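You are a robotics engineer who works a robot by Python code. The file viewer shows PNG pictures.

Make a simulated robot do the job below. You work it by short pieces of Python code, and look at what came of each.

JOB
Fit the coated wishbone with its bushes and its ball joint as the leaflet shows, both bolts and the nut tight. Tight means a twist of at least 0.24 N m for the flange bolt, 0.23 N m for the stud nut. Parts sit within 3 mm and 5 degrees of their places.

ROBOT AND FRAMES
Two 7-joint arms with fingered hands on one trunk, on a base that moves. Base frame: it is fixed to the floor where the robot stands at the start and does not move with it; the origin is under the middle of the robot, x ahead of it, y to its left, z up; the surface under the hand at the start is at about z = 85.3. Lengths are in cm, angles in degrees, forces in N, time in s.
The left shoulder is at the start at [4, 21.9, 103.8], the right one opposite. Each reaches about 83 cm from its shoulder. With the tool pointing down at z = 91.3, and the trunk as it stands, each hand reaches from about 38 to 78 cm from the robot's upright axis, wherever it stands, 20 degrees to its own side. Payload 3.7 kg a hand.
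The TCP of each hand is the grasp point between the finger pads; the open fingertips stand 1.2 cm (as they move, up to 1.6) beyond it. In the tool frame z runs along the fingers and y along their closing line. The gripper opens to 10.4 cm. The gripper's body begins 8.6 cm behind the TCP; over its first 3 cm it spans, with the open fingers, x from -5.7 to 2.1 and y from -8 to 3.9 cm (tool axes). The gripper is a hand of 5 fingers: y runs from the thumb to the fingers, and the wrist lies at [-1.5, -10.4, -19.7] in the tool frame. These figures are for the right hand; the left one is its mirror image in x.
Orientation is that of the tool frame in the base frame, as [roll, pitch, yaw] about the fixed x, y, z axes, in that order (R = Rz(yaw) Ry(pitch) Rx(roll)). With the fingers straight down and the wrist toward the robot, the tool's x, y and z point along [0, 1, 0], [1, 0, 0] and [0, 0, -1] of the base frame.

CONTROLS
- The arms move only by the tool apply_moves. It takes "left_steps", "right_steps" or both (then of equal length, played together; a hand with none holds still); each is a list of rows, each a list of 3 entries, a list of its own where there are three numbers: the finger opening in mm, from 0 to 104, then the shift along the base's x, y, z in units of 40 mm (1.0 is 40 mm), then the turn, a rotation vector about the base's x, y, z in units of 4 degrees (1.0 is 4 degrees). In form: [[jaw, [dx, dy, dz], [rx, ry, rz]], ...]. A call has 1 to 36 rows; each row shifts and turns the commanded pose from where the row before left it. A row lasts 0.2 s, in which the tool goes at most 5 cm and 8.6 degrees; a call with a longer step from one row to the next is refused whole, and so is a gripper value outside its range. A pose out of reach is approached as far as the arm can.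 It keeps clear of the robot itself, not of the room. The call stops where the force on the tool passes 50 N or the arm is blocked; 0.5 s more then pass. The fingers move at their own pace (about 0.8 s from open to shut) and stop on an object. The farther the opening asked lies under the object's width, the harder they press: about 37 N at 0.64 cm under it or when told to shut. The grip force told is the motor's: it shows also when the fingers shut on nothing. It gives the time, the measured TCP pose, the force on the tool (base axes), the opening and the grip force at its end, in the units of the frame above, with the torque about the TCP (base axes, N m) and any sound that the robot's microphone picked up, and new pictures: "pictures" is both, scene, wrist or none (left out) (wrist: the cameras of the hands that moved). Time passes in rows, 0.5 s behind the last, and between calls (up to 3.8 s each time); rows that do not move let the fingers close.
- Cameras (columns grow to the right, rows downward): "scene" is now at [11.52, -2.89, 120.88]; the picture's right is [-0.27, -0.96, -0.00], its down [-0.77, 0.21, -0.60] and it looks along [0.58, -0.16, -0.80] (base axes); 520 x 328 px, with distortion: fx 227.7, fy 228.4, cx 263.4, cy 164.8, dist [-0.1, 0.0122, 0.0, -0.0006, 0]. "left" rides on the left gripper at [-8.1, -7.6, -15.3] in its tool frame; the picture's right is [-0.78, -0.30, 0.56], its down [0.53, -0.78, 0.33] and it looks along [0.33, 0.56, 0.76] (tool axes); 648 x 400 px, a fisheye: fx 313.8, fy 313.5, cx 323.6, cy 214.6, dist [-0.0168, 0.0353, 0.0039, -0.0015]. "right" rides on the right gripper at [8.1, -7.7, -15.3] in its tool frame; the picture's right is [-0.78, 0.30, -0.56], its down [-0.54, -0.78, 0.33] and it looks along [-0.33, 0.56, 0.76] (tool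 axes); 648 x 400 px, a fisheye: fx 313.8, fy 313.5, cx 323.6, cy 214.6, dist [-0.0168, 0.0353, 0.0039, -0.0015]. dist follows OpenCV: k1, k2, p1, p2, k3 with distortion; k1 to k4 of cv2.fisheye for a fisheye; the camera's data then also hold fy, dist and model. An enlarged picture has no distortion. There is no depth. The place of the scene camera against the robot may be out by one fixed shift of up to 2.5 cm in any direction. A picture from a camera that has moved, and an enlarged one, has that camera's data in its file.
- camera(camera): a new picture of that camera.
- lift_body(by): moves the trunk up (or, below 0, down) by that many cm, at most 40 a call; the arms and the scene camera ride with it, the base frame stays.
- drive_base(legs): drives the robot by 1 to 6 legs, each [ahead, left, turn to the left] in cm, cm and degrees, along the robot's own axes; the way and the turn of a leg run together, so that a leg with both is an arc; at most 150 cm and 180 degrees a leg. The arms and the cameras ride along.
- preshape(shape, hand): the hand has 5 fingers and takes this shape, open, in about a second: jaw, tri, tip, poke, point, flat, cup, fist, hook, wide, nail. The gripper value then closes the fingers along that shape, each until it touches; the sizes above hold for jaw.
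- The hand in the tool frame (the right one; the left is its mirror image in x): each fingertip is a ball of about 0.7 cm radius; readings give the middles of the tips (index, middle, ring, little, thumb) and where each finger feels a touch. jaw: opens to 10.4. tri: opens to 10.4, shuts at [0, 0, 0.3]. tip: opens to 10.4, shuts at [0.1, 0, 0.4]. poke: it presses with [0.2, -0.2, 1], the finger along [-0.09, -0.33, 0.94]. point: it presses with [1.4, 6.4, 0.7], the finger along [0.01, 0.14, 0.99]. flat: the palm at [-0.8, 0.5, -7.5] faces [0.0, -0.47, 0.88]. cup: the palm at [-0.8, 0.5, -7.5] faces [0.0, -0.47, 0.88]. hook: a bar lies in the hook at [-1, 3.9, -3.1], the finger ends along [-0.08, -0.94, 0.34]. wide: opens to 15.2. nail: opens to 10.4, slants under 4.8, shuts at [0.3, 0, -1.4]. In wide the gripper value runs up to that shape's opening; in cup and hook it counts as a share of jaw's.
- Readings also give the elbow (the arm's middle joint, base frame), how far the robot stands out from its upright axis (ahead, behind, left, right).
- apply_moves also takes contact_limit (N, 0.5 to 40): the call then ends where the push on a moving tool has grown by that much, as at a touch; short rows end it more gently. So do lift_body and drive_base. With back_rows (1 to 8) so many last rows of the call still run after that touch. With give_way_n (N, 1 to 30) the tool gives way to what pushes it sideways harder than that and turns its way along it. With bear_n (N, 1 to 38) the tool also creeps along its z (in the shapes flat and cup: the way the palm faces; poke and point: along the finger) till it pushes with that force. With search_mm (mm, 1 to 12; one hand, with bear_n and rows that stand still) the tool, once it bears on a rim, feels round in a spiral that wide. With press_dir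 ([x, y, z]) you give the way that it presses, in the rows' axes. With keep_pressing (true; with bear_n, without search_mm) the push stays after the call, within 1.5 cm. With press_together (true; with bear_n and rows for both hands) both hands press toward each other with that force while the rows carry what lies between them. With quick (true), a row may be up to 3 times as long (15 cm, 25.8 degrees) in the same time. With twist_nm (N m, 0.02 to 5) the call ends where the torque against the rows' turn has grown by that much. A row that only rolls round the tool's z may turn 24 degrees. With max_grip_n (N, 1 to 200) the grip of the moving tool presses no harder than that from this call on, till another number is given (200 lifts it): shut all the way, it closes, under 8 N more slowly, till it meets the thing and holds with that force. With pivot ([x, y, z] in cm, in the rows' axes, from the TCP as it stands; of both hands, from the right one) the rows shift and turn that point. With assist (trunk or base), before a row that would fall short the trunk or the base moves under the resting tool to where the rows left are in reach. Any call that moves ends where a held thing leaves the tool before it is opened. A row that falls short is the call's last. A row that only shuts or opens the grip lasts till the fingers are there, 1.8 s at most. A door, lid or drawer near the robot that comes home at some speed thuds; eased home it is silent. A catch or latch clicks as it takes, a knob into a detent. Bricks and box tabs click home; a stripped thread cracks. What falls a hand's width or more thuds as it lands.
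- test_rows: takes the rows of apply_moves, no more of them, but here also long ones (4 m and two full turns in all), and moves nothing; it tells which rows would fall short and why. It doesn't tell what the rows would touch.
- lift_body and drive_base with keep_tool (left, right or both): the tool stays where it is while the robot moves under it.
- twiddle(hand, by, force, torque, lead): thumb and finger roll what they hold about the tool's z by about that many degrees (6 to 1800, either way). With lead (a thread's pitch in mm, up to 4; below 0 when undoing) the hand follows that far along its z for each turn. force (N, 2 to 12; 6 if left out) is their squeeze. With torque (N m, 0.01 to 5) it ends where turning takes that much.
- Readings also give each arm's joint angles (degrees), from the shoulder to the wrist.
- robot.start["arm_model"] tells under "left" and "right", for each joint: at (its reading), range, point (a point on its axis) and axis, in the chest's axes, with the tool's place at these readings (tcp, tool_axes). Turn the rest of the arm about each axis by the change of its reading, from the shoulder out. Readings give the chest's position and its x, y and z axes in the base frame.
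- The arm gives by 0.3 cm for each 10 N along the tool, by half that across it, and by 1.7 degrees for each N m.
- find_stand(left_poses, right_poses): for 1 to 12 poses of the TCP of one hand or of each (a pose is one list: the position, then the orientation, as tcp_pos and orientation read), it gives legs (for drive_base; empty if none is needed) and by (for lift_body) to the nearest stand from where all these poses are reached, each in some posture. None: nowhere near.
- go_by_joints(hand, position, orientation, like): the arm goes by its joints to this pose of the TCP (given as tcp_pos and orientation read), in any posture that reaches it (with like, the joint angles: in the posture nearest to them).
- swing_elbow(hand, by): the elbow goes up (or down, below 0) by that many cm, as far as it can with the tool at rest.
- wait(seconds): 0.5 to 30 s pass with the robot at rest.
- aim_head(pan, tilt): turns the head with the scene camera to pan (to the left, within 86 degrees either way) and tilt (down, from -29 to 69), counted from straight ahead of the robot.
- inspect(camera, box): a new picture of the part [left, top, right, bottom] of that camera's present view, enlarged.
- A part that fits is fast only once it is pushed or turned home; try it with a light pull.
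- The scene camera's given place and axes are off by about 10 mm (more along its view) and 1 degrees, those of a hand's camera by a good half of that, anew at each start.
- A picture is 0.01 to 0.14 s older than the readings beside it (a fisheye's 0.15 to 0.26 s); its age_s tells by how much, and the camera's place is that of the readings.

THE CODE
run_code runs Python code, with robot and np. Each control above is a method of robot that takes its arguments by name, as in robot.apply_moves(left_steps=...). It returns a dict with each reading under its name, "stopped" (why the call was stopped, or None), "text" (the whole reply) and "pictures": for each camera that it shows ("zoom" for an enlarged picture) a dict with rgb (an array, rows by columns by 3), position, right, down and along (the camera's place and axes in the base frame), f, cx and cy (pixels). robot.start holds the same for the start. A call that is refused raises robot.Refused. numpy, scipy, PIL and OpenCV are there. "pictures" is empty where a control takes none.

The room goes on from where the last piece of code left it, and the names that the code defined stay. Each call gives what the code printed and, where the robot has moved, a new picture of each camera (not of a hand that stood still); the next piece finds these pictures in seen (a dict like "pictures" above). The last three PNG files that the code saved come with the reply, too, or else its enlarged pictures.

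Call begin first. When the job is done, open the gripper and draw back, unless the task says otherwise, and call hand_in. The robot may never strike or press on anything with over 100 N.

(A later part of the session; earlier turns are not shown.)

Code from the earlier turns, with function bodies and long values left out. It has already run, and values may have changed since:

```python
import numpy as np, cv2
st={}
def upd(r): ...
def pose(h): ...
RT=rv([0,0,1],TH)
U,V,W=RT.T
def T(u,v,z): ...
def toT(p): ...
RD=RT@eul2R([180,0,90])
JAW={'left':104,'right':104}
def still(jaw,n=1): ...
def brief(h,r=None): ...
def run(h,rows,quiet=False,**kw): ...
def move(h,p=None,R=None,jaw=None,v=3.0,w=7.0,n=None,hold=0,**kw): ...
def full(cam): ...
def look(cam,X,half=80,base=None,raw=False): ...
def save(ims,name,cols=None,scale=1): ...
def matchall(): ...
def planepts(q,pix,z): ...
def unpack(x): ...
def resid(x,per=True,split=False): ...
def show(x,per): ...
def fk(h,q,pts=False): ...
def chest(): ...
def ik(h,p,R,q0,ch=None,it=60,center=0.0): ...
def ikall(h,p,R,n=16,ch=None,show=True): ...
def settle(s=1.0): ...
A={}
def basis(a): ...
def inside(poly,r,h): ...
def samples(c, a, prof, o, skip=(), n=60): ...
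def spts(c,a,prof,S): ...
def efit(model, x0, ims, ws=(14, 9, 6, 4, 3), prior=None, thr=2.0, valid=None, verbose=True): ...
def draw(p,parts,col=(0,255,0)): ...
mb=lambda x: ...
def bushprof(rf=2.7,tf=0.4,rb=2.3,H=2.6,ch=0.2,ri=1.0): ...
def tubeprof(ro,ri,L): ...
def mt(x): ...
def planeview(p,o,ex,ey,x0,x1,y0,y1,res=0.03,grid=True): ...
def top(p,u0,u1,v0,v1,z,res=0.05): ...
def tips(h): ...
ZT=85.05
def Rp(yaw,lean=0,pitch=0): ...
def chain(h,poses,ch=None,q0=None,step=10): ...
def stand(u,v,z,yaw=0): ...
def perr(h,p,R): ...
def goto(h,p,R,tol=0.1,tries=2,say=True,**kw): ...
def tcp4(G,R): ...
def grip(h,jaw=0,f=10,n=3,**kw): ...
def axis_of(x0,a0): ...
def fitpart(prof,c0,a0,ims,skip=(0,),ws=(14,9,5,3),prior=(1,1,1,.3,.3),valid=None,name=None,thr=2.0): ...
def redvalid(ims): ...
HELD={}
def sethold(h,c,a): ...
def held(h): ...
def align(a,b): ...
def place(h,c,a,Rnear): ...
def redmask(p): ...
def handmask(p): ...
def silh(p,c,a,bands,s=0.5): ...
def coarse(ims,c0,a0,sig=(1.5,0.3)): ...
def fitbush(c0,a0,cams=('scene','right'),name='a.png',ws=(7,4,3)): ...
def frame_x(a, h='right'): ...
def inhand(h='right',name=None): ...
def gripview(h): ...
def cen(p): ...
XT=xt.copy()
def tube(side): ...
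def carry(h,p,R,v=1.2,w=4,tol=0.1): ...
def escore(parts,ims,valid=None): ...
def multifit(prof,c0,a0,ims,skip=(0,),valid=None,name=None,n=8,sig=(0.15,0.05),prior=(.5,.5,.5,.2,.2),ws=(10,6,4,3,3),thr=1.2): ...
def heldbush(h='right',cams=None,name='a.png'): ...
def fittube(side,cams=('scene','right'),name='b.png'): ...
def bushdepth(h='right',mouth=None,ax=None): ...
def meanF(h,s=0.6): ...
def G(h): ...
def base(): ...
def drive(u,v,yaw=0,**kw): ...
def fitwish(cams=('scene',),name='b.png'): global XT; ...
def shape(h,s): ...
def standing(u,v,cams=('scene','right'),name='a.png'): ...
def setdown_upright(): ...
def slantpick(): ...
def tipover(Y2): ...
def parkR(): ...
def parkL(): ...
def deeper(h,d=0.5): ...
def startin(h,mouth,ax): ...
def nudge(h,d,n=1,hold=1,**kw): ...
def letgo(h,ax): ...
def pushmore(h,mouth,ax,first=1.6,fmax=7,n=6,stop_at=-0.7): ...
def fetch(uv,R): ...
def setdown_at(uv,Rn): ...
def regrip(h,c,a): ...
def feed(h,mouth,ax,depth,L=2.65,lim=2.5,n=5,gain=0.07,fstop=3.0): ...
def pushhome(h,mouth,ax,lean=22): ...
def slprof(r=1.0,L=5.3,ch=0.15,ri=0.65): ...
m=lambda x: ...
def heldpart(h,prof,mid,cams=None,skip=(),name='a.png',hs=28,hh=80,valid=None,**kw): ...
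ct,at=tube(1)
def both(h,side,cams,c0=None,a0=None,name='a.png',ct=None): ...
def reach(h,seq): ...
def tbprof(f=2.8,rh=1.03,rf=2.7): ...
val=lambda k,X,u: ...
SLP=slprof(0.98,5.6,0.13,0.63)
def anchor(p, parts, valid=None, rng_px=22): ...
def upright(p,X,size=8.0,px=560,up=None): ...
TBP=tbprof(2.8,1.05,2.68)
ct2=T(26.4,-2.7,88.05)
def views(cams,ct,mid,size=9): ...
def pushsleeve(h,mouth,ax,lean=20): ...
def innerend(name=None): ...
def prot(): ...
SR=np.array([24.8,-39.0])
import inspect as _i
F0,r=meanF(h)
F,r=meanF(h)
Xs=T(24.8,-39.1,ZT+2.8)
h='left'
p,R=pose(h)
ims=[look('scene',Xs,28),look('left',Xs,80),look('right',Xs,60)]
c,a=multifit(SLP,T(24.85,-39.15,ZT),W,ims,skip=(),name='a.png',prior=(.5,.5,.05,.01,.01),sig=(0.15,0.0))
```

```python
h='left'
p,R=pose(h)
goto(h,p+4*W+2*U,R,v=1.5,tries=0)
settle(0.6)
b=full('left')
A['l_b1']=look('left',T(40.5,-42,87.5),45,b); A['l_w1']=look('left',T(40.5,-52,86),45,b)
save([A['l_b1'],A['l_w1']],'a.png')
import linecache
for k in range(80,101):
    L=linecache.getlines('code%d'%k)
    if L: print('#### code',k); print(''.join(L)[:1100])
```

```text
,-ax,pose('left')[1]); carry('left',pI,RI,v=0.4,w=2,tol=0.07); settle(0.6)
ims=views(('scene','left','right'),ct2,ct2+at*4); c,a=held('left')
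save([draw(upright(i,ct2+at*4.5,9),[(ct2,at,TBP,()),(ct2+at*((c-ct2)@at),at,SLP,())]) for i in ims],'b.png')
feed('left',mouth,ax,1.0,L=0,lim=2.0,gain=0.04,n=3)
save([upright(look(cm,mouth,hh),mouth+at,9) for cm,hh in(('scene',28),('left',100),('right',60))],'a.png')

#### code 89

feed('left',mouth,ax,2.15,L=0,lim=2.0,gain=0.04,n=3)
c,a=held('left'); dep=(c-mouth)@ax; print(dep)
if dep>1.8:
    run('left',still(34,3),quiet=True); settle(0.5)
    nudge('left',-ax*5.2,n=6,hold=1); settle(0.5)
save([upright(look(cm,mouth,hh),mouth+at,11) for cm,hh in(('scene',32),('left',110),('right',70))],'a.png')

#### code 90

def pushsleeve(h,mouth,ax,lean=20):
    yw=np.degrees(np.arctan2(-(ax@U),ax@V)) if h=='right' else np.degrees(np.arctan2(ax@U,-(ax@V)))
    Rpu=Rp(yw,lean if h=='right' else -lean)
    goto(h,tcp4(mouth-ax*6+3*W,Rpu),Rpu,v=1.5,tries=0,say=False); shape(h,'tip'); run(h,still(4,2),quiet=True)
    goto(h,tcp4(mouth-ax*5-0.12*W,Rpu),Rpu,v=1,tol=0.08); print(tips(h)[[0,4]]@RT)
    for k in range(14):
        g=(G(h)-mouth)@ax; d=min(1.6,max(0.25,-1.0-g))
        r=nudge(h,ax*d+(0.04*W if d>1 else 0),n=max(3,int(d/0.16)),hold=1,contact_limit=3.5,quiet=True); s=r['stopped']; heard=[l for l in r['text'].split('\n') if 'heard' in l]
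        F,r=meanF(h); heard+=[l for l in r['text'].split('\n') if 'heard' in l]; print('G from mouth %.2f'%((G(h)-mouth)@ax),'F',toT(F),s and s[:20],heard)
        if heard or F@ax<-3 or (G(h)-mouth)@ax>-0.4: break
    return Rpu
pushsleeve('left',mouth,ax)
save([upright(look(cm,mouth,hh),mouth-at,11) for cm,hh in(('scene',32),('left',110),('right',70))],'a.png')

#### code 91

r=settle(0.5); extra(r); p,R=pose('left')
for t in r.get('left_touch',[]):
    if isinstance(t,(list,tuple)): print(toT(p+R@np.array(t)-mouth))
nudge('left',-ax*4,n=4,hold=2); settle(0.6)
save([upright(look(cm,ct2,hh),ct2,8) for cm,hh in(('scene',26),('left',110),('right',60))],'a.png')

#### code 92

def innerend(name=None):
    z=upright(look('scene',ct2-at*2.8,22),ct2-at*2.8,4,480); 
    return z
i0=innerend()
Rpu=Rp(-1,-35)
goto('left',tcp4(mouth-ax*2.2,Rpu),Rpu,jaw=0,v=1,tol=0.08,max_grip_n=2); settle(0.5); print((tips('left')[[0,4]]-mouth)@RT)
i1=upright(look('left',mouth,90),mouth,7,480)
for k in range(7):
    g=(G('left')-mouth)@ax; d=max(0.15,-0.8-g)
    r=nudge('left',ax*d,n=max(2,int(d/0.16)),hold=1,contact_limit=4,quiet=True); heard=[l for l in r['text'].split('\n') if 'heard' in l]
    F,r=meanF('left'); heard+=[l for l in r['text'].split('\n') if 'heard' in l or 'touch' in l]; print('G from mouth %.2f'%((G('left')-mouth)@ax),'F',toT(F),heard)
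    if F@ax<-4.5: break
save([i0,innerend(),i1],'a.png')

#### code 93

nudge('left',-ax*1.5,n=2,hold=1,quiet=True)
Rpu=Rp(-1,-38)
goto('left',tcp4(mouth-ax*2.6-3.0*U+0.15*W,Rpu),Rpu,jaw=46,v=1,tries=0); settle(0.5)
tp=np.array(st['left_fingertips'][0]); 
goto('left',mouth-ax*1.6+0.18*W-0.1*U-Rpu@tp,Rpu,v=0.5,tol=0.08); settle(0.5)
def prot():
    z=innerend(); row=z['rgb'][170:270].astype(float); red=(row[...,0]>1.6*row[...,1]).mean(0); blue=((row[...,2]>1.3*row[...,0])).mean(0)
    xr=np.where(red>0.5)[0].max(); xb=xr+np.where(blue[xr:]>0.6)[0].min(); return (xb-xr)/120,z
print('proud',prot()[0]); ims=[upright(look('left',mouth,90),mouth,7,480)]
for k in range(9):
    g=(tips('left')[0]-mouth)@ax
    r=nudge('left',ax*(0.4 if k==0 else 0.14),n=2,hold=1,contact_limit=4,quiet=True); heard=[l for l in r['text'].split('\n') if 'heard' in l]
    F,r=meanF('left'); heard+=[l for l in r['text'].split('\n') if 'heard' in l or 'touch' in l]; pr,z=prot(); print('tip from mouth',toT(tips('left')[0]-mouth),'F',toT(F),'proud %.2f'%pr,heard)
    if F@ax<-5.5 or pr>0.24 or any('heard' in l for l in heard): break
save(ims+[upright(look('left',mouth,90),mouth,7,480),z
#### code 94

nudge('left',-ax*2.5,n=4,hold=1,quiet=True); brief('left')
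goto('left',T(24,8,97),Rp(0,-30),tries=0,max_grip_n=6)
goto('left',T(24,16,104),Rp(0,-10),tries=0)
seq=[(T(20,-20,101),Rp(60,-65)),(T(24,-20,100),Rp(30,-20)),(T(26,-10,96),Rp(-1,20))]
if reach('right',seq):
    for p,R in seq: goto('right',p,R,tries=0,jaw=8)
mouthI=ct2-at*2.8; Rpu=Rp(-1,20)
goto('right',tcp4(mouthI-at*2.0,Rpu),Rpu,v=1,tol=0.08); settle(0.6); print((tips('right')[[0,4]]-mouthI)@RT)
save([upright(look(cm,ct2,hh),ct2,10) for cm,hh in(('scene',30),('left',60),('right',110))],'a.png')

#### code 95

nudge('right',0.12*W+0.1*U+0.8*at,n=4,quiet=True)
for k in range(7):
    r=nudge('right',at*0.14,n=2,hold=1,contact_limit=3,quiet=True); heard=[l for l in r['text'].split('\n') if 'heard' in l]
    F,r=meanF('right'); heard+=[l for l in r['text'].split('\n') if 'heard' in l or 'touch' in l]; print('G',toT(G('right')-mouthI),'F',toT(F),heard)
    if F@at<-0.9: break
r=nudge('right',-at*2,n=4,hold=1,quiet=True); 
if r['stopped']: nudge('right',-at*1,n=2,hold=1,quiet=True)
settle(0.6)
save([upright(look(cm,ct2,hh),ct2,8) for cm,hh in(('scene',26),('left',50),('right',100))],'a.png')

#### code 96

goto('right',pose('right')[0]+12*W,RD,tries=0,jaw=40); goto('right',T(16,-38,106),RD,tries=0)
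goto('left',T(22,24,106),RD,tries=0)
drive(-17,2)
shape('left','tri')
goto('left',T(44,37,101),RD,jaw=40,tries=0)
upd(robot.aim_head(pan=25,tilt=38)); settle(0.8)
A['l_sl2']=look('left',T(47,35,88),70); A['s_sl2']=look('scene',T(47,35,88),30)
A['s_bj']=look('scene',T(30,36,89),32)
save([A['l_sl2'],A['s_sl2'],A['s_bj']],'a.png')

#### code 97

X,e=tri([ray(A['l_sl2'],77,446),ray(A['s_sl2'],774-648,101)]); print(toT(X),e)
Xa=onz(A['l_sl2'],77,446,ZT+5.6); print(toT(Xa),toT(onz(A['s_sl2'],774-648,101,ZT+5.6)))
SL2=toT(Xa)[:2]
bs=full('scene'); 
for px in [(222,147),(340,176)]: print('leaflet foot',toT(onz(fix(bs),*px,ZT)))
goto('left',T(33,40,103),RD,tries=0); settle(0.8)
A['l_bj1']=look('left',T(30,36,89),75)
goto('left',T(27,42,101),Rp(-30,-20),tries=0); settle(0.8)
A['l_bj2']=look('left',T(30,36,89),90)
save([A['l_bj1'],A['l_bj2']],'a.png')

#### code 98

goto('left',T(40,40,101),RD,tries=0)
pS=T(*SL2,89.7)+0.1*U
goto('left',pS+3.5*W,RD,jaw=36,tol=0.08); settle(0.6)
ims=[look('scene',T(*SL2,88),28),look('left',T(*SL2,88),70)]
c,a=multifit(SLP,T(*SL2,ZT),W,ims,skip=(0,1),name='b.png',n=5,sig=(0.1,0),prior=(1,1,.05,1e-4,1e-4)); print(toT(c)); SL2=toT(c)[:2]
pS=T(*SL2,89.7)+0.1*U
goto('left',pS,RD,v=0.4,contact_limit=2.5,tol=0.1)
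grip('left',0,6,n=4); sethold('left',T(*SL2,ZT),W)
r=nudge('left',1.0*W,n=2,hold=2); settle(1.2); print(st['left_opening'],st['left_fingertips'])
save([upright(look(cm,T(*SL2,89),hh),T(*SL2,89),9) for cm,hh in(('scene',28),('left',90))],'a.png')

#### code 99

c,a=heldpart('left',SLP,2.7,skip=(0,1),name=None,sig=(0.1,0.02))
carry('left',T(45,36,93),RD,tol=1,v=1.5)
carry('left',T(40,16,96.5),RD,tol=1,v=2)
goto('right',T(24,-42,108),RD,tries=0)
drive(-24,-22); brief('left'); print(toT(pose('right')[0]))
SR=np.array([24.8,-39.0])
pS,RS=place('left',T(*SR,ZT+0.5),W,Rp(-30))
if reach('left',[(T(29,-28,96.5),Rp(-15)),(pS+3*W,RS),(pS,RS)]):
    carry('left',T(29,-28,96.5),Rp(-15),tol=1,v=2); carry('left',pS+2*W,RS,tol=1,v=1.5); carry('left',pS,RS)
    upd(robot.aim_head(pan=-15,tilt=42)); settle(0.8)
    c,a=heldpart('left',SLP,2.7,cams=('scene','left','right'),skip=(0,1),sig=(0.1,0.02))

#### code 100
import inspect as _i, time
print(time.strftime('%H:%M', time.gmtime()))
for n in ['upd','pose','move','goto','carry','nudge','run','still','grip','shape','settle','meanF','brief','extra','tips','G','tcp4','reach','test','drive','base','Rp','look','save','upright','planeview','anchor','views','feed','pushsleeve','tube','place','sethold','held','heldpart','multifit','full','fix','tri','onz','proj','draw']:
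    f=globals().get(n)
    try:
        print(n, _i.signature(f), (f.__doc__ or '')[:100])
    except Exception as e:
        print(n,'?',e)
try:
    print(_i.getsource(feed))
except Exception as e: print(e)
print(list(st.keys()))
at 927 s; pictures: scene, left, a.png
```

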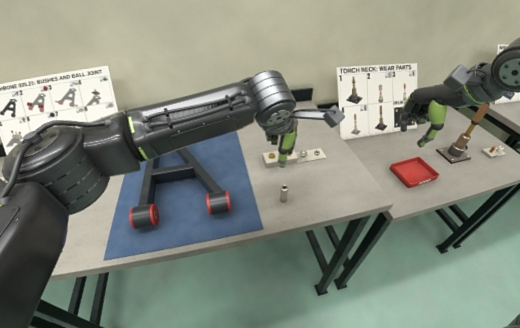

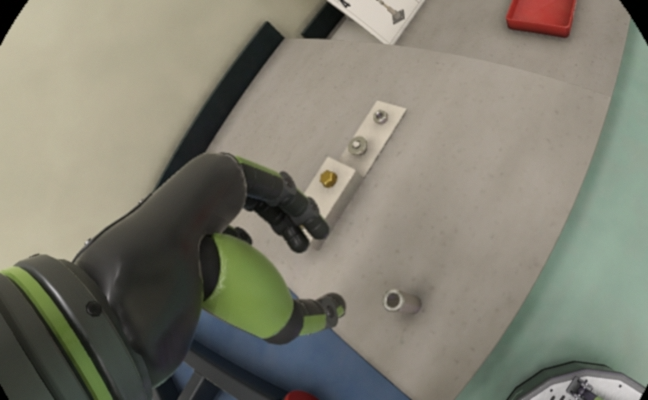

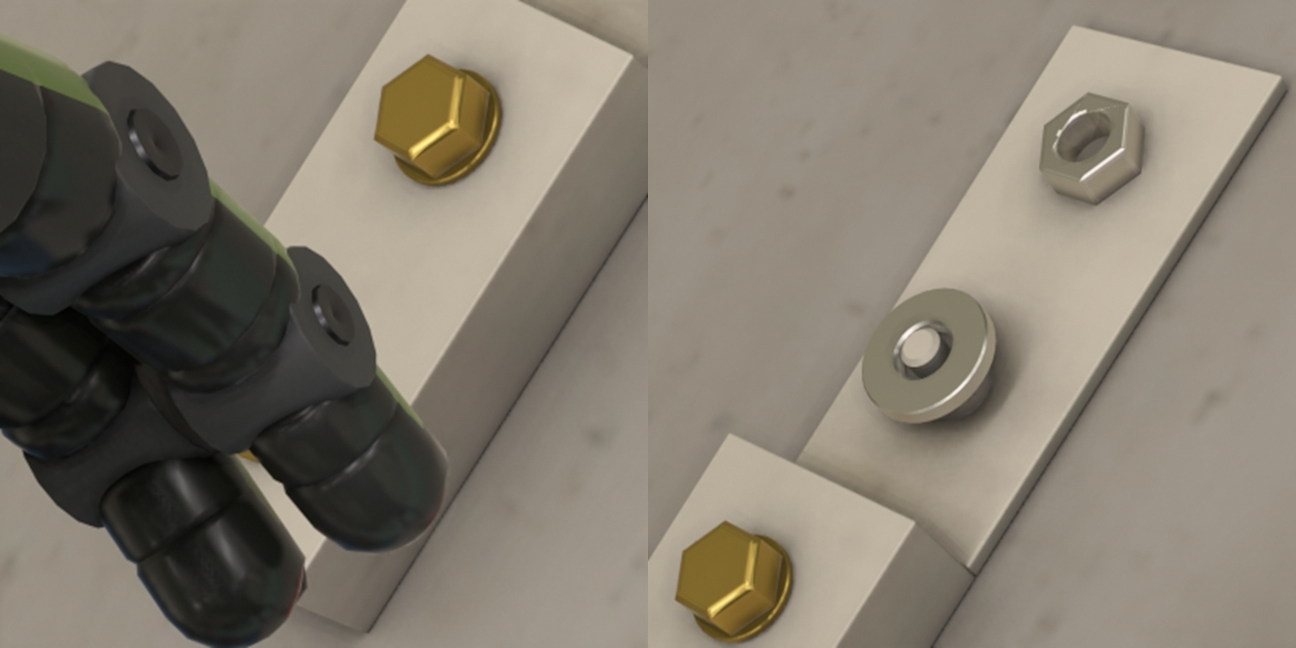

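```python
goto('left',T(24,-20,104),Rp(-15),tries=0)
goto('left',T(22,2,106),RD,tries=0)
drive(-30,-18.3)
shape('right','tri')
print(toT(pose('right')[0]),toT(pose('left')[0]))
RH=Rp(80,-88); zt=RH[:,2]
SL2=np.array([24.78,-39.15])
pS=T(*SL2,88.85)
seq=[(T(19,-39.3,102),Rp(40,-20)),(T(19,-39.3,98),Rp(75,-60)),(T(19,-38.3,95),RH),(pS-4.5*zt+2*W,RH),(pS-4.5*zt,RH),(pS,RH),(T(24.8,-39.1,90.3),Rp(80,-68)),(T(25,-38.3,90.3),Rp(75,-45)),(T(25.5,-37.3,89.8),Rp(55,-22)),(T(26,-35.3,89.3),Rp(25,-5)),(T(26,-30,88.4),RD)]
print(reach('right',seq)); chain('right',seq)
```

```text
left at [ 23.94 -19.91 103.95] err 0.12 cm 0.3 deg [ 94.  28. -83. 112.  62. -83.  69.] F [ 0.77  0.55 -0.7 ] 
left at [ 22.22   1.72 106.32] err 0.48 cm 0.1 deg [ 96.  63. -80. 124.  69. -83.  60.] F [0.19 0.06 0.4 ] 
base (array([-29.94, -18.4 ]), -0.10000000000000142) None
[ 11.27 -61.96 107.94] [ 15.79   4.9  106.22]
every row is in reach
right fingertips at the last pose, as now bent (base frame): [[21.7, -37.3, 88.2], [21.1, -38.8, 88.1], [14.6, -38.5, 94.1], [14.1, -39.5, 94.7], [10.3, -34.6, 88.3]]
True
   [ 75.  57. -65. 121.  60. -75.  15.] err 0.0 margin 23 (21) elbow [ -8. -66. 114.] wrist [  8. -42. 121.]
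   [ 57.  71. -73. 133.  17. -39.  -7.] err 0.0 margin 11 (11) elbow [-16. -70. 112.] wrist [  1. -45. 109.]
   [ 24.  65. -61. 125. -55. -31.  21.] err 0.0 margin 19 (12) elbow [-19. -68. 104.] wrist [ -2. -45.  97.]
   [ 21.  60. -59. 117. -66. -29.  29.] err 0.0 margin 27 (27) elbow [-19. -67. 102.] wrist [ -1. -45.  93.]
   [ 19.  58. -59. 113. -72. -28.  33.] err 0.0 margin 31 (31) elbow [-19. -66. 101.] wrist [ -1. -45.  91.]
   [ 23.  54. -57. 105. -75. -22.  38.] err 0.0 margin 39 (39) elbow [-17. -65. 100.] wrist [  4. -46.  91.]
   [ 49.  62. -77. 113. -16. -22.   9.] err 0.0 margin 31 (31) elbow [-13. -67. 107.] wrist [  6. -46.  99.]
   [ 75.  59. -95. 110.  37. -28. -10.] err 0.0 margin 34 (31) elbow [ -9. -66. 113.] wrist [ 10. -45. 105.]
   [ 74.  51. -85. 102.  58. -46.  -3.] err 0.0 margin 42 (35) elbow [ -5. -64. 112.] wrist [ 15. -42. 109.]
   [ 69.  44. -76.  97.  53. -60.  30.] err 0.0 margin 47 (43) elbow [ -3. -61. 109.] wrist [ 16. -40. 109.]
   [ 66.  33. -75.  97.  38. -76.  64.] err 0.0 margin 39 (39) elbow [ -1. -56. 107.] wrist [ 16. -32. 108.]
at 934 s; pictures: scene, right, left
```

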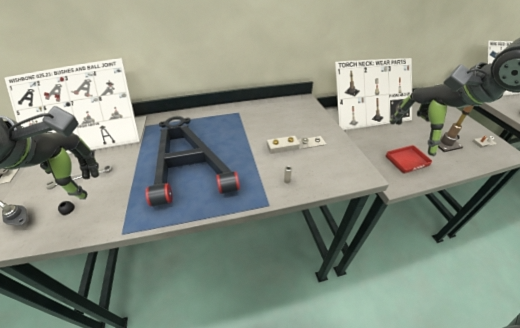

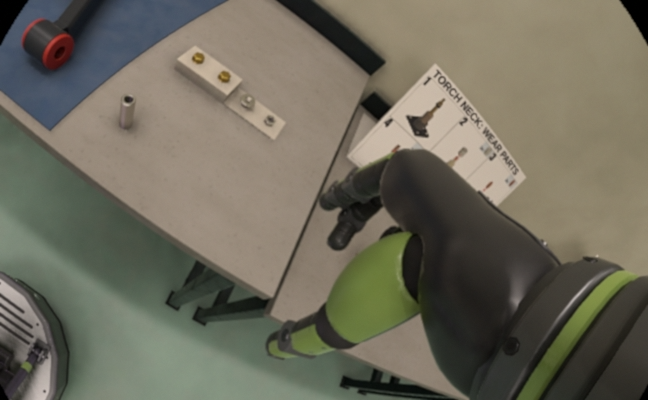

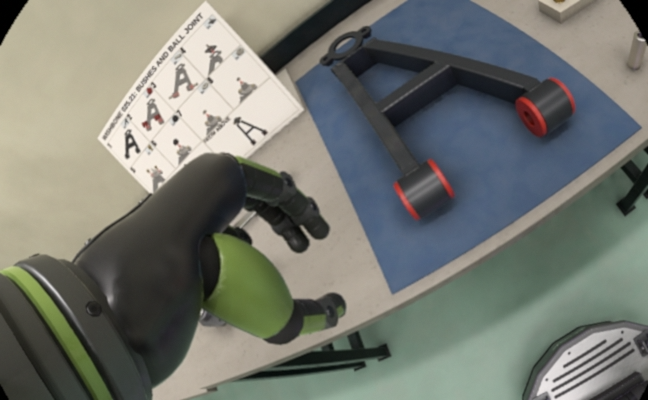

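```python
goto('right',T(15,-44,105),RD,jaw=40,tries=0)
goto('right',T(19,-39.3,102),Rp(40,-20),jaw=40,tries=0)
goto('right',T(19,-39.3,98),Rp(75,-60),tries=0)
goto('right',T(19,-38.3,95),RH,tries=0)
goto('right',pS-4.5*zt+2*W,RH,tries=0)
goto('right',pS-4.5*zt,RH,v=0.5,contact_limit=4)
upd(robot.aim_head(pan=-18,tilt=38)); settle(0.8)
ims=[look('scene',T(*SL2,88),30),look('right',T(*SL2,88),80)]
c,a=multifit(SLP,T(*SL2,ZT),W,ims,skip=(0,1),name='a.png',n=5,sig=(0.1,0),prior=(1,1,1,1e-4,1e-4)); print(toT(c)); print(tips('right')@RT)
```

```text
right at [ 14.76 -43.98 105.36] err 0.43 cm 0.2 deg [ 77.  65. -58. 126.  66. -88.  55.] F [-0.67  0.84  0.2 ] 
right at [ 19.15 -39.27 101.73] err 0.31 cm 0.3 deg [ 75.  57. -65. 121.  60. -76.  15.] F [ 0.1   0.03 -0.3 ] 
right at [ 18.99 -39.45  97.94] err 0.16 cm 0.5 deg [ 56.  71. -72. 133.  18. -38.  -7.] F [ 0.75 -0.4   0.1 ] 
right at [ 18.98 -38.2   95.07] err 0.12 cm 0.6 deg [ 27.  65. -64. 126. -56. -33.  22.] F [-0.15  0.48  0.  ] 
right at [ 20.24 -38.46  90.88] err 0.19 cm 0.2 deg [ 23.  61. -63. 117. -66. -30.  30.] F [-0.01 -0.32  0.2 ] 
right at [ 20.37 -38.31  88.96] err 0.08 cm 0.2 deg [ 22.  59. -63. 114. -73. -30.  35.] F [ 0.96 -0.75  0.1 ] 
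   scores [np.float32(11.8), np.float32(11.5), np.float32(11.48), np.float32(11.44), np.float32(11.28)] best [ 0.05 -0.03  0.01  0.    0.  ]
[ 24.84 -39.16  85.06]
[[ 21.22 -35.66  87.99]
 [ 21.36 -35.58  89.77]
 [ 14.86 -38.01  91.66]
 [ 14.21 -38.11  92.66]
 [ 20.17 -41.12  88.94]]
at 947 s; pictures: scene, right, a.png
```

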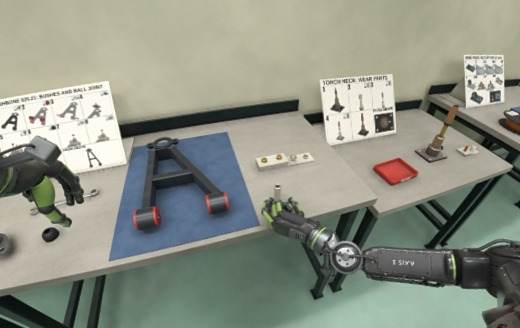

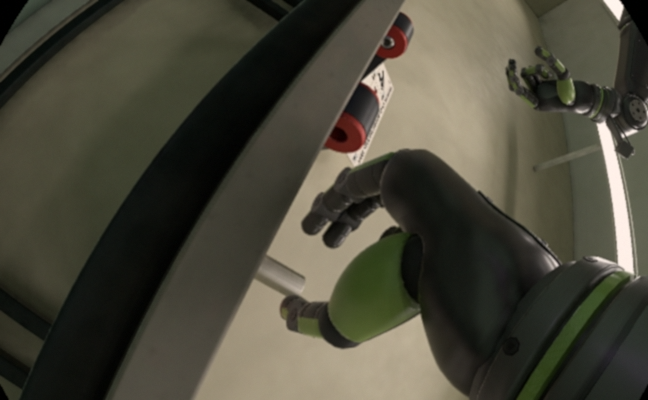

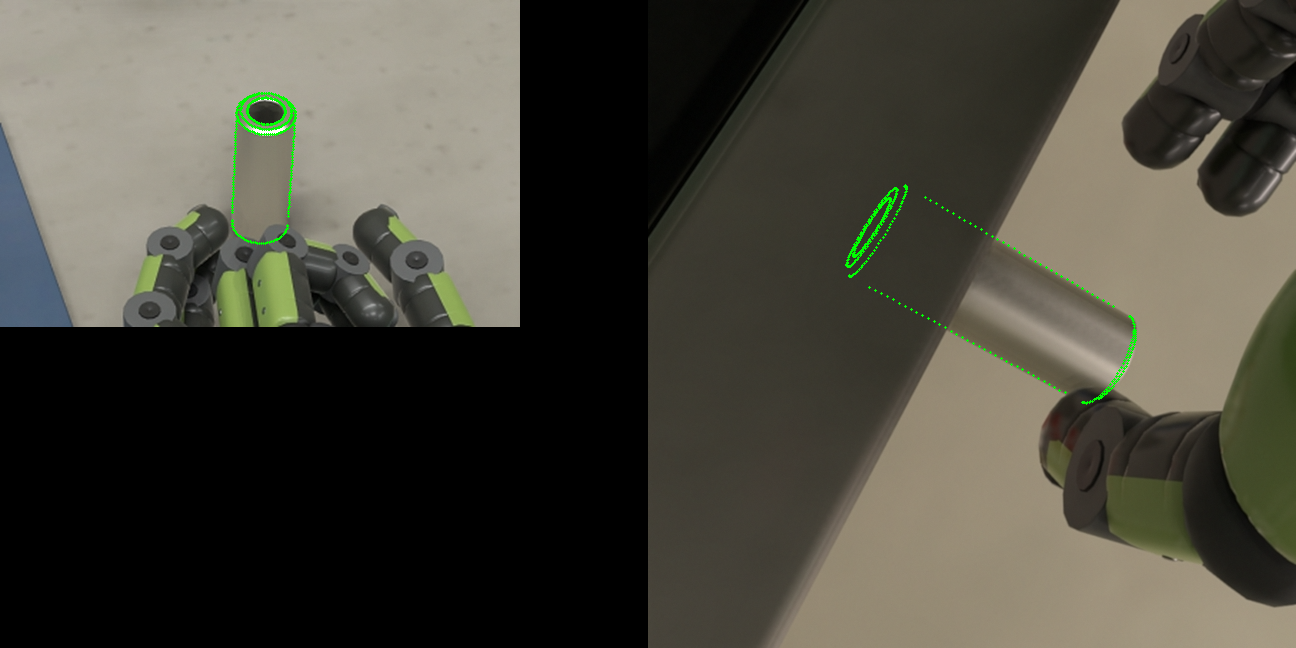

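```python
SL2=np.array([24.83,-39.16])
pS=T(*SL2,88.85)-0.1*zt
goto('right',pS-1.5*zt,RH,v=0.8,contact_limit=3)
goto('right',pS,RH,v=0.4,contact_limit=3,tol=0.08,jaw=34); settle(0.6)
ims=[look('scene',T(*SL2,88),30),look('right',T(*SL2,88),80)]
c,a=multifit(SLP,T(*SL2,ZT),W,ims,skip=(0,1),name='a.png',n=4,sig=(0.1,0),prior=(1,1,1,1e-4,1e-4)); p,R=pose('right'); print(toT(c),R.T@(c-p),st['right_fingertips'])
```

```text
right at [ 23.23 -38.93  88.96] err 0.08 cm 0.4 deg [ 24.  56. -61. 109. -72. -27.  36.] F [ 0.31 -0.32 -0.2 ] 
right at [ 24.74 -39.06  88.74] err 0.14 cm 0.1 deg [ 27.  56. -62. 106. -74. -25.  39.] F [ 0.21 -0.35  0.3 ] 
   scores [np.float32(9.84), np.float32(9.76), np.float32(9.74), np.float32(8.83)] best [ 0.09 -0.06 -0.12  0.    0.  ]
[ 24.94 -39.19  84.93] [ 3.8  -0.08  0.35] [[0.89, 2.36, 0.41], [-0.83, 2.39, 0.34], [-2.47, -0.67, -5.54], [-3.68, -0.74, -6.24], [0.0, -2.4, 0.29]]
at 953 s; pictures: scene, right, a.png
```

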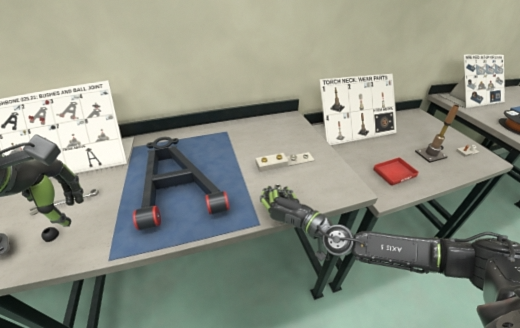

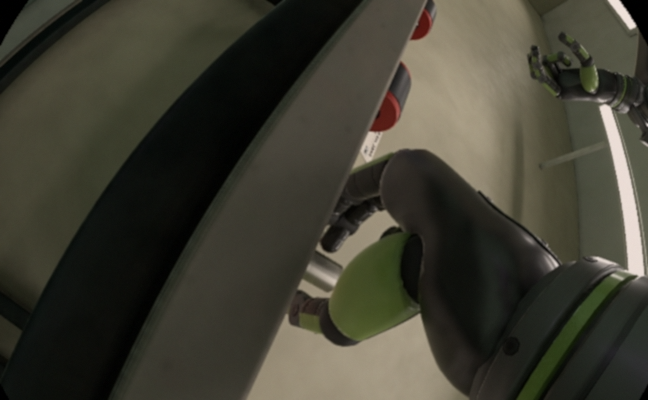

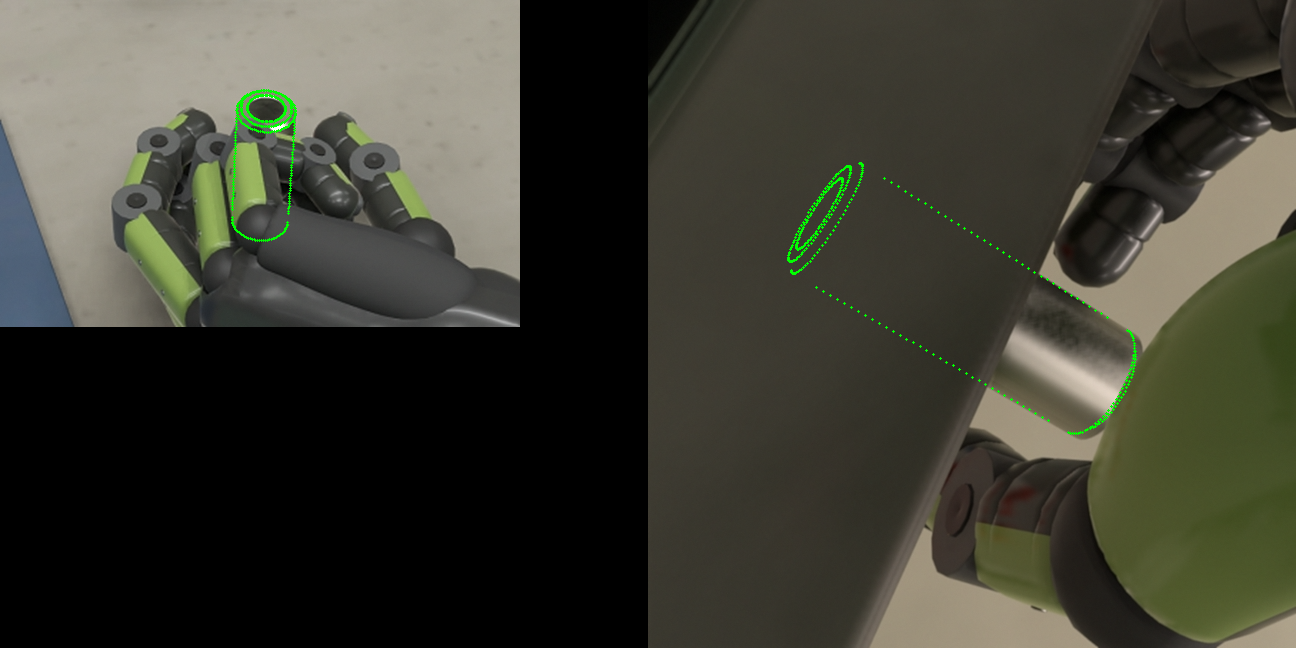

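```python
h='right'
nudge(h,0.08*zt-0.04*V,quiet=True)
grip(h,0,6,n=4); sethold(h,T(*SL2,ZT+0.05),W)
r=nudge(h,1.0*W,n=2,hold=2); settle(1.5); print(st[h+'_opening'],st[h+'_fingertips'],r.get('right_touch'))
save([look('scene',T(*SL2,88),30),look(h,T(*SL2,89),80)],'a.png')
```

```text
right t 956.0 T [ 24.73 -39.07  88.73] F [-0.2   0.67  0.2 ] M [-0.01 -0.01  0.  ] open 1.39 grip 5.9 z [ 0.98 -0.17 -0.03] y [ 0.17  0.98 -0.  ] stop None
   > left_mean force: [0.06, -0.22, -0.1]
   > right_mean force: [-0.08, 0.02, 0.08]
   > right_touch: [[0.92, 0.84, 0.33], [-0.94, 0.68, 0.21], -, -, [0.03, -1.15, 0.25]]
   > right joints allow a turn about the tool's z of: [190.0, 0.0]
   tips [0.8, 1.37, 0.43] [0.11, -1.81, 0.29]
right t 956.9 T [ 24.79 -39.05  89.72] F [-0.28  0.23  0.5 ] M [ 0.05 -0.    0.03] open 1.35 grip 6.8 z [ 0.98 -0.17 -0.04] y [0.17 0.99 0.  ] stop None
   > left_mean force: [-0.37, 0.0, 0.21]
   > right_mean force: [0.1, -0.39, -0.34]
   > right_touch: [[0.88, 0.78, 0.34], [-0.76, 0.68, 0.2], -, -, [0.01, -1.17, 0.25]]
   > right joints allow a turn about the tool's z of: [190.0, -180.0]
1.35 [[0.8, 1.37, 0.43], [-0.89, 1.25, 0.39], [-2.47, -0.45, -6.57], [-3.74, -0.57, -7.01], [0.11, -1.81, 0.29]] [[0.88, 0.78, 0.34], [-0.76, 0.68, 0.2], None, None, [0.01, -1.17, 0.25]]
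at 958 s; pictures: scene, right, a.png
```

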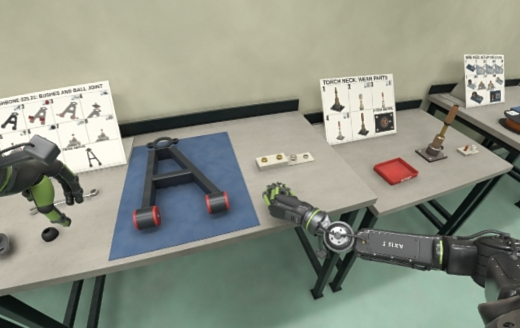

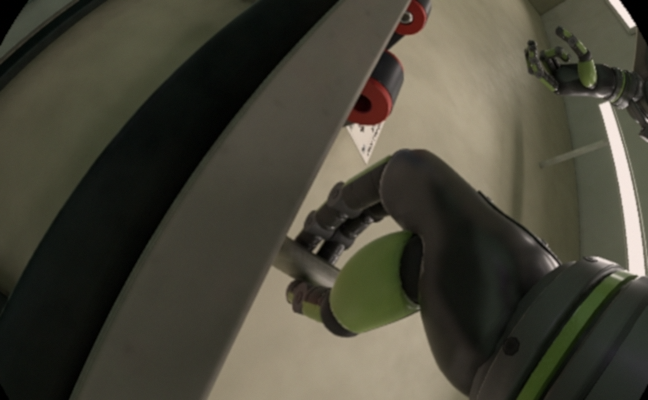

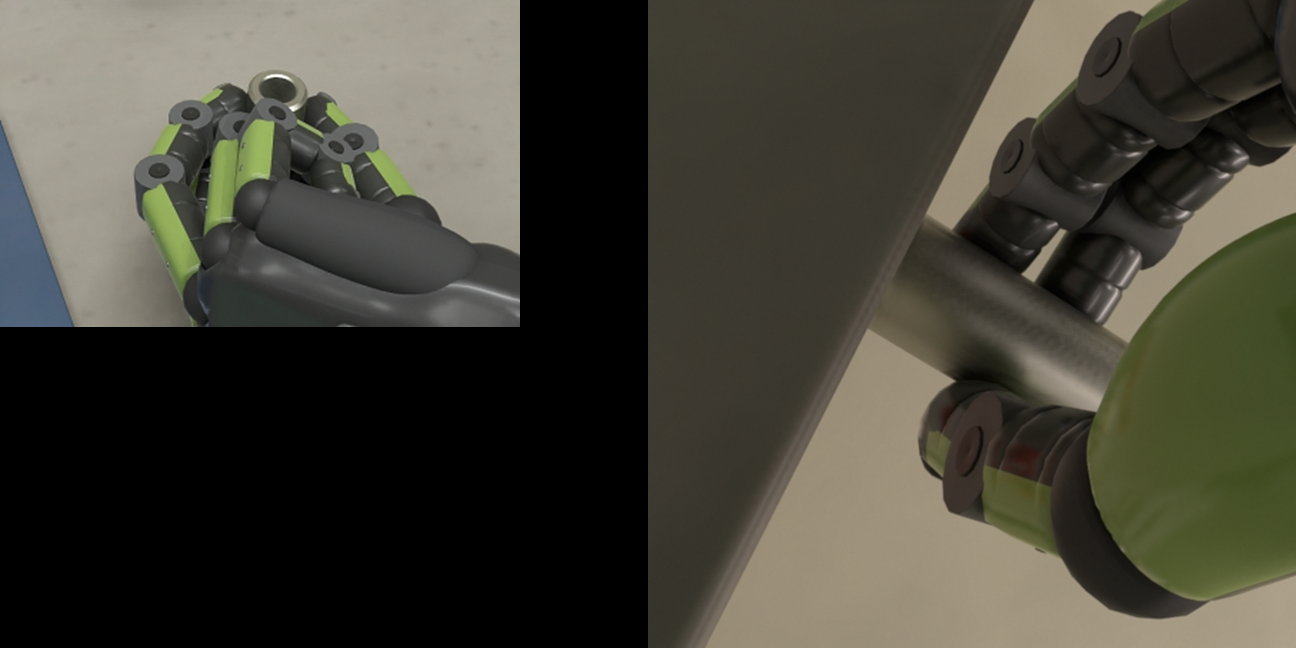

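```python
h='right'
HELD[h]=(np.array([3.7,0.0,0.4]),np.array([-1,-0.06,-0.05])/np.linalg.norm([1,.06,.05]))
for yw,ln,uv,z in [(80,-68,(24.8,-39.1),90.3),(75,-45,(25,-38.3),90.3),(55,-22,(25.5,-37.3),89.8),(25,-5,(26,-35.3),89.3)]:
    r=move(h,T(*uv,z),Rp(yw,ln),v=1.2,w=5,quiet=True,hold=1); print(yw,ln,st[h+'_opening'],st[h+'_fingertips'][0],st[h+'_fingertips'][1],st[h+'_fingertips'][4],np.round(st[h+'_joint angles']),r['stopped'])
    if r['stopped']: raise RuntimeError
settle(0.7)
c,a=heldpart(h,SLP,2.7,sig=(0.15,0.05))
```

```text
80 -68 1.46 [0.8, 1.37, 0.43] [-0.96, 1.35, 0.53] [-0.02, -1.7, 0.17] [ 52.  63. -80. 114. -18. -23.  12.] None
75 -45 1.62 [0.82, 1.25, 0.39] [-0.89, 1.17, 0.4] [0.06, -1.73, 0.3] [  82.   59. -103.  111.   34.  -26.   -5.] None
55 -22 1.62 [0.82, 1.25, 0.39] [-0.89, 1.17, 0.4] [-0.03, -1.75, 0.27] [  88.   51. -103.  103.   59.  -39.    5.] None
25 -5 1.55 [0.82, 1.25, 0.39] [-0.89, 1.17, 0.4] [-0.03, -1.75, 0.27] [ 84.  45. -97.  98.  58. -51.  38.] None
   scores [np.float32(9.6), np.float32(9.4), np.float32(8.52), np.float32(7.91), np.float32(7.01), np.float32(6.79), np.float32(6.48), np.float32(6.38)] best [ 0.45 -0.33 -0.93  0.07  0.  ]
part [ 24.97 -32.01  87.68] [ 0.36 -0.91  0.21] in tool [3.39 0.4  1.36] [-0.99 -0.06 -0.12]
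at 966 s; pictures: scene, right, a.png
```

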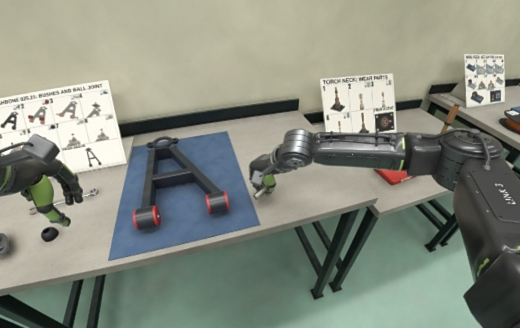

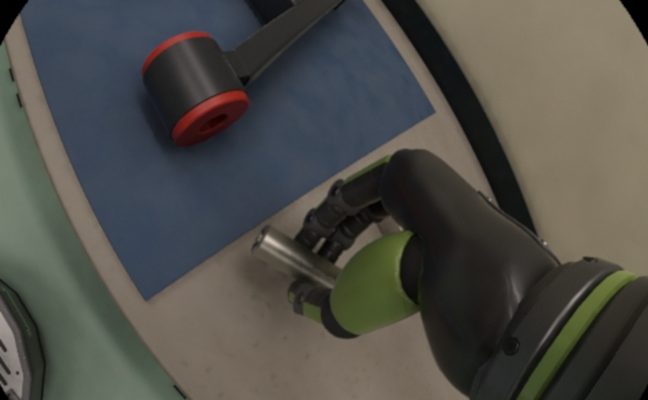

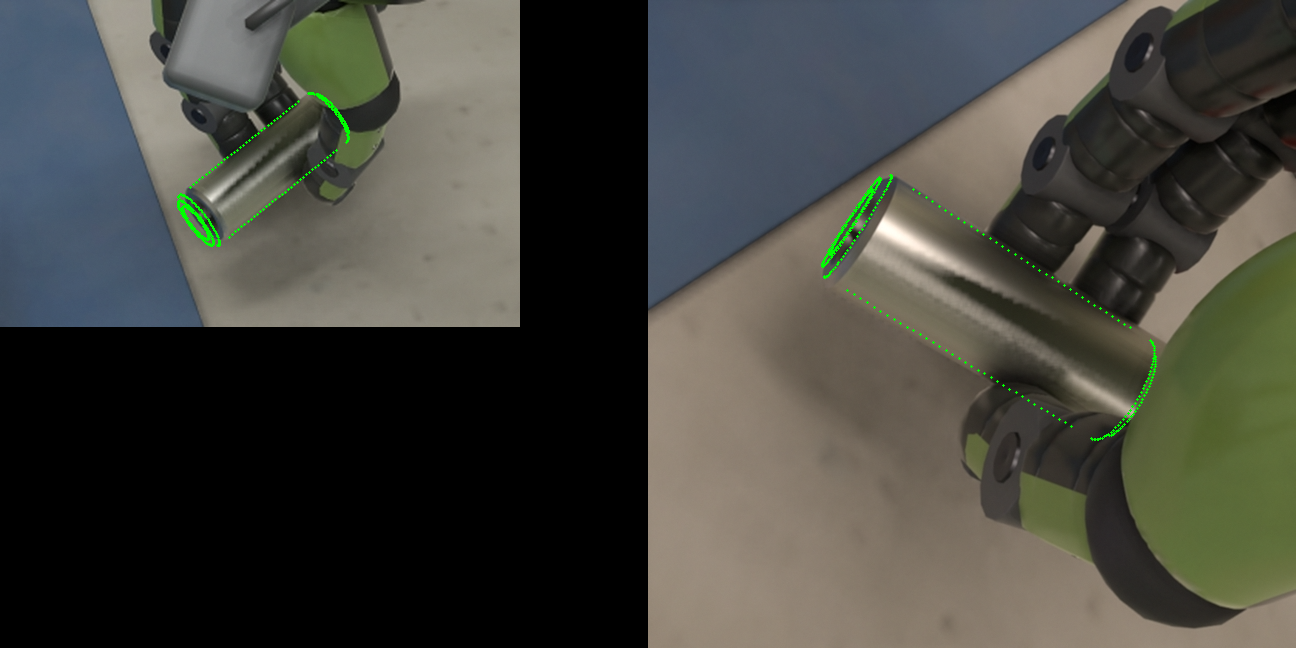

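```python
h='right'
HELD[h]=(np.array([3.7,0.05,0.6]),np.array([-1,-0.06,-0.08])/np.linalg.norm([1,.06,.08]))
ctR=T(26.1,-21.65,88.05); ax=at.copy(); mouth=ctR-at*2.8
pI,RI=place(h,mouth-ax*2.0+0.2*W,-ax,RD)
carry(h,pI,RI); upd(robot.aim_head(pan=-10,tilt=38))
seq=[(T(19,5.7,104),Rp(-45,30)),(T(20,-4.3,101),Rp(-60,65)),(T(18,-8.35,97.8),Rp(-62,90))]
chain('left',seq)
if reach('left',seq):
    for p,R in seq: goto('left',p,R,tries=0,jaw=40)
    settle(1)
    ctR2,c,a=both('right',-1,('scene','left','right'),ct=ctR)
```

```text
right at [ 26.17 -30.21  88.6 ] err 0.06 cm 0.4 deg [ 79.  38. -92.  98.  46. -61.  70.] F [-0.08 -0.76 -0.5 ] 
   [ 92.  65. -83. 125.  58. -67.  11.] err 0.0 margin 19 (19) elbow [-10.  32. 118.] wrist [  6.   7. 122.]
   [ 77.  46. -92. 134.   5. -79.  14.] err 0.0 margin 10 (9) elbow [ -3.  25. 112.] wrist [ -0.  -4. 111.]
   [ 56.  36. -97. 127. -39. -86.   4.] err 0.0 margin 17 (10) elbow [ -4.  21. 102.] wrist [-4. -8. 99.]
every row is in reach
left fingertips at the last pose, as now bent (base frame): [[15.6, -15.8, 96.9], [15.6, -15.8, 98.7], [9.1, -13.8, 100.3], [8.5, -13.7, 101.5], [14.6, -10.8, 97.8]]
left at [ 19.16   5.57 103.95] err 0.21 cm 0.2 deg [ 92.  65. -84. 126.  58. -67.  12.] F [-0.15  0.48 -0.5 ] 
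left at [ 19.8   -4.29 101.  ] err 0.20 cm 0.3 deg [ 82.  47. -99. 135.   4. -78.  18.] F [-0.39 -0.43  0.2 ] 
left at [18.01 -8.61 98.01] err 0.33 cm 0.3 deg [  72.   33. -113.  128.  -32.  -94.   15.] F [ 0.07 -0.92 -0.1 ] 
   scores [np.float32(9.86), np.float32(9.84), np.float32(9.83), np.float32(9.81)] best [-0.09  0.1   0.    0.    0.  ]
   scores [np.float32(10.26), np.float32(10.1), np.float32(10.04), np.float32(9.87), np.float32(9.14), np.float32(9.02), np.float32(8.89), np.float32(8.41)] best [ 0.02 -0.21 -0.2   0.07  0.02]
tube [ 25.98 -21.58  88.05] sleeve nose [ 26.12 -26.7   88.09] axis [-0.03 -1.    0.07] off axis [ 0.22 -0.    0.04] gap 2.4241132489519757 in tool [3.48 0.12 0.78] [-0.99 -0.08 -0.15]
at 977 s; pictures: scene, right, left, a.png
```

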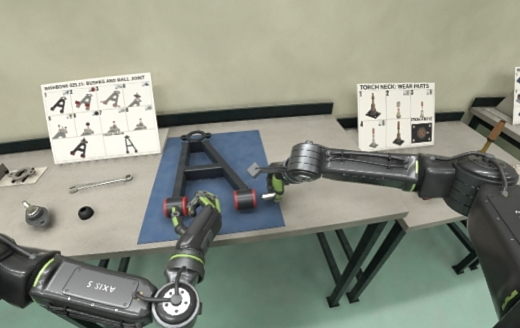

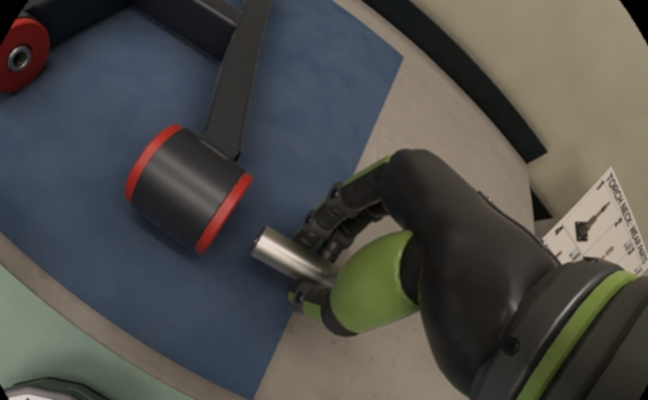

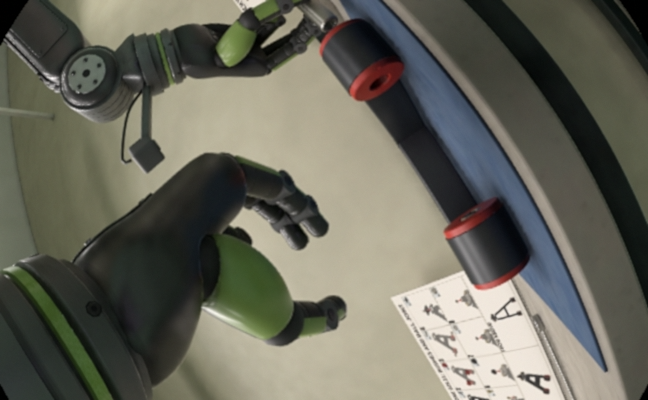

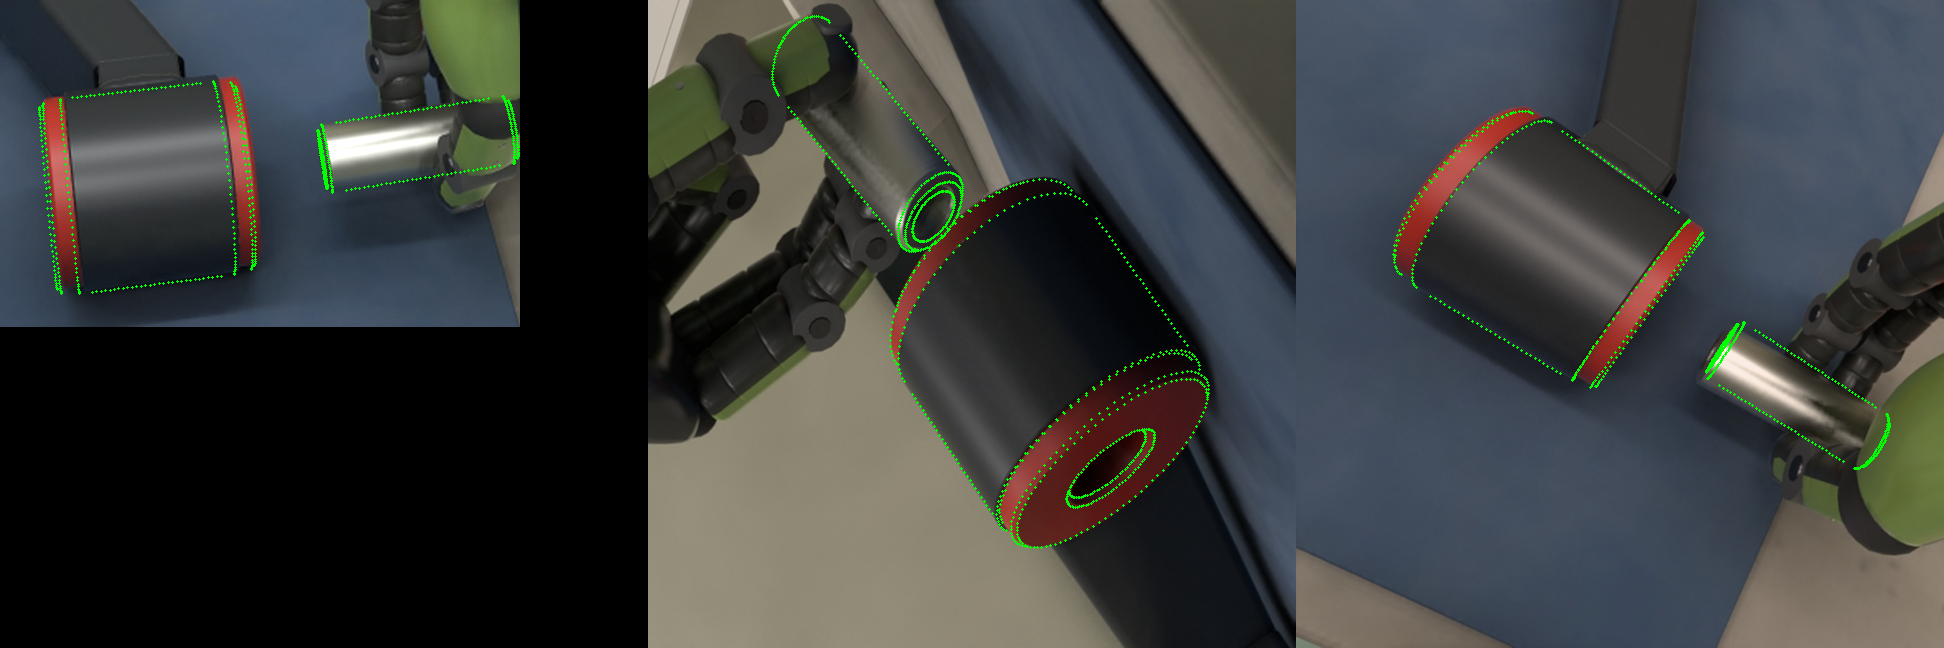

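```python
h='right'
ctR=T(26.03,-21.6,88.05); mouth=ctR-at*2.8
pI,RI=place(h,mouth-ax*1.5,-ax,pose(h)[1]); carry(h,pI,RI,v=0.5,w=2,tol=0.08)
goto('left',T(18,-11.5,97.8),Rp(-66,90),tries=0); settle(0.8)
ims=views(('scene','left','right'),ctR,ctR-at*4); c,a=held(h)
c,a=multifit(SLP,c,a,ims,skip=(),sig=(0.08,0.03),n=8,ws=(7,5,3,3),thr=2); d=c-ctR; print('off',toT(d-(d@at)*at),'along',d@at,toT(a))
save([draw(upright(i,ctR-at*4.5,10),[(ctR,at,TBP,()),(ctR+at*((c-ctR)@at),-at,SLP,())]) for i in ims]+[draw(upright(i,ctR-at*4.5,10),[(c,a,SLP,())]) for i in ims],'b.png',cols=3)
```

```text
right at [ 26.03 -29.5   88.26] err 0.07 cm 0.2 deg [ 77.  39. -91.  98.  47. -58.  71.] F [ 0.05 -0.51 -1.3 ] 
left at [ 17.73 -11.33  97.75] err 0.32 cm 0.4 deg [  72.   30. -113.  126.  -33.  -92.   14.] F [-0.69  0.21 -0.1 ] 
   anchor scene 3 -3 cm 0.12
   anchor left 3 0 cm 0.08
   anchor right 2 -2 cm 0.08
   scores [np.float32(9.75), np.float32(9.71), np.float32(9.7), np.float32(9.69), np.float32(9.64), np.float32(9.37), np.float32(9.2), np.float32(9.19)] best [-0.08 -0.02 -0.01  0.05  0.02]
off [-0.11  0.   -0.03] along -4.37757704198824 [-0.04 -1.    0.05]
at 981 s; pictures: scene, right, left, b.png
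```

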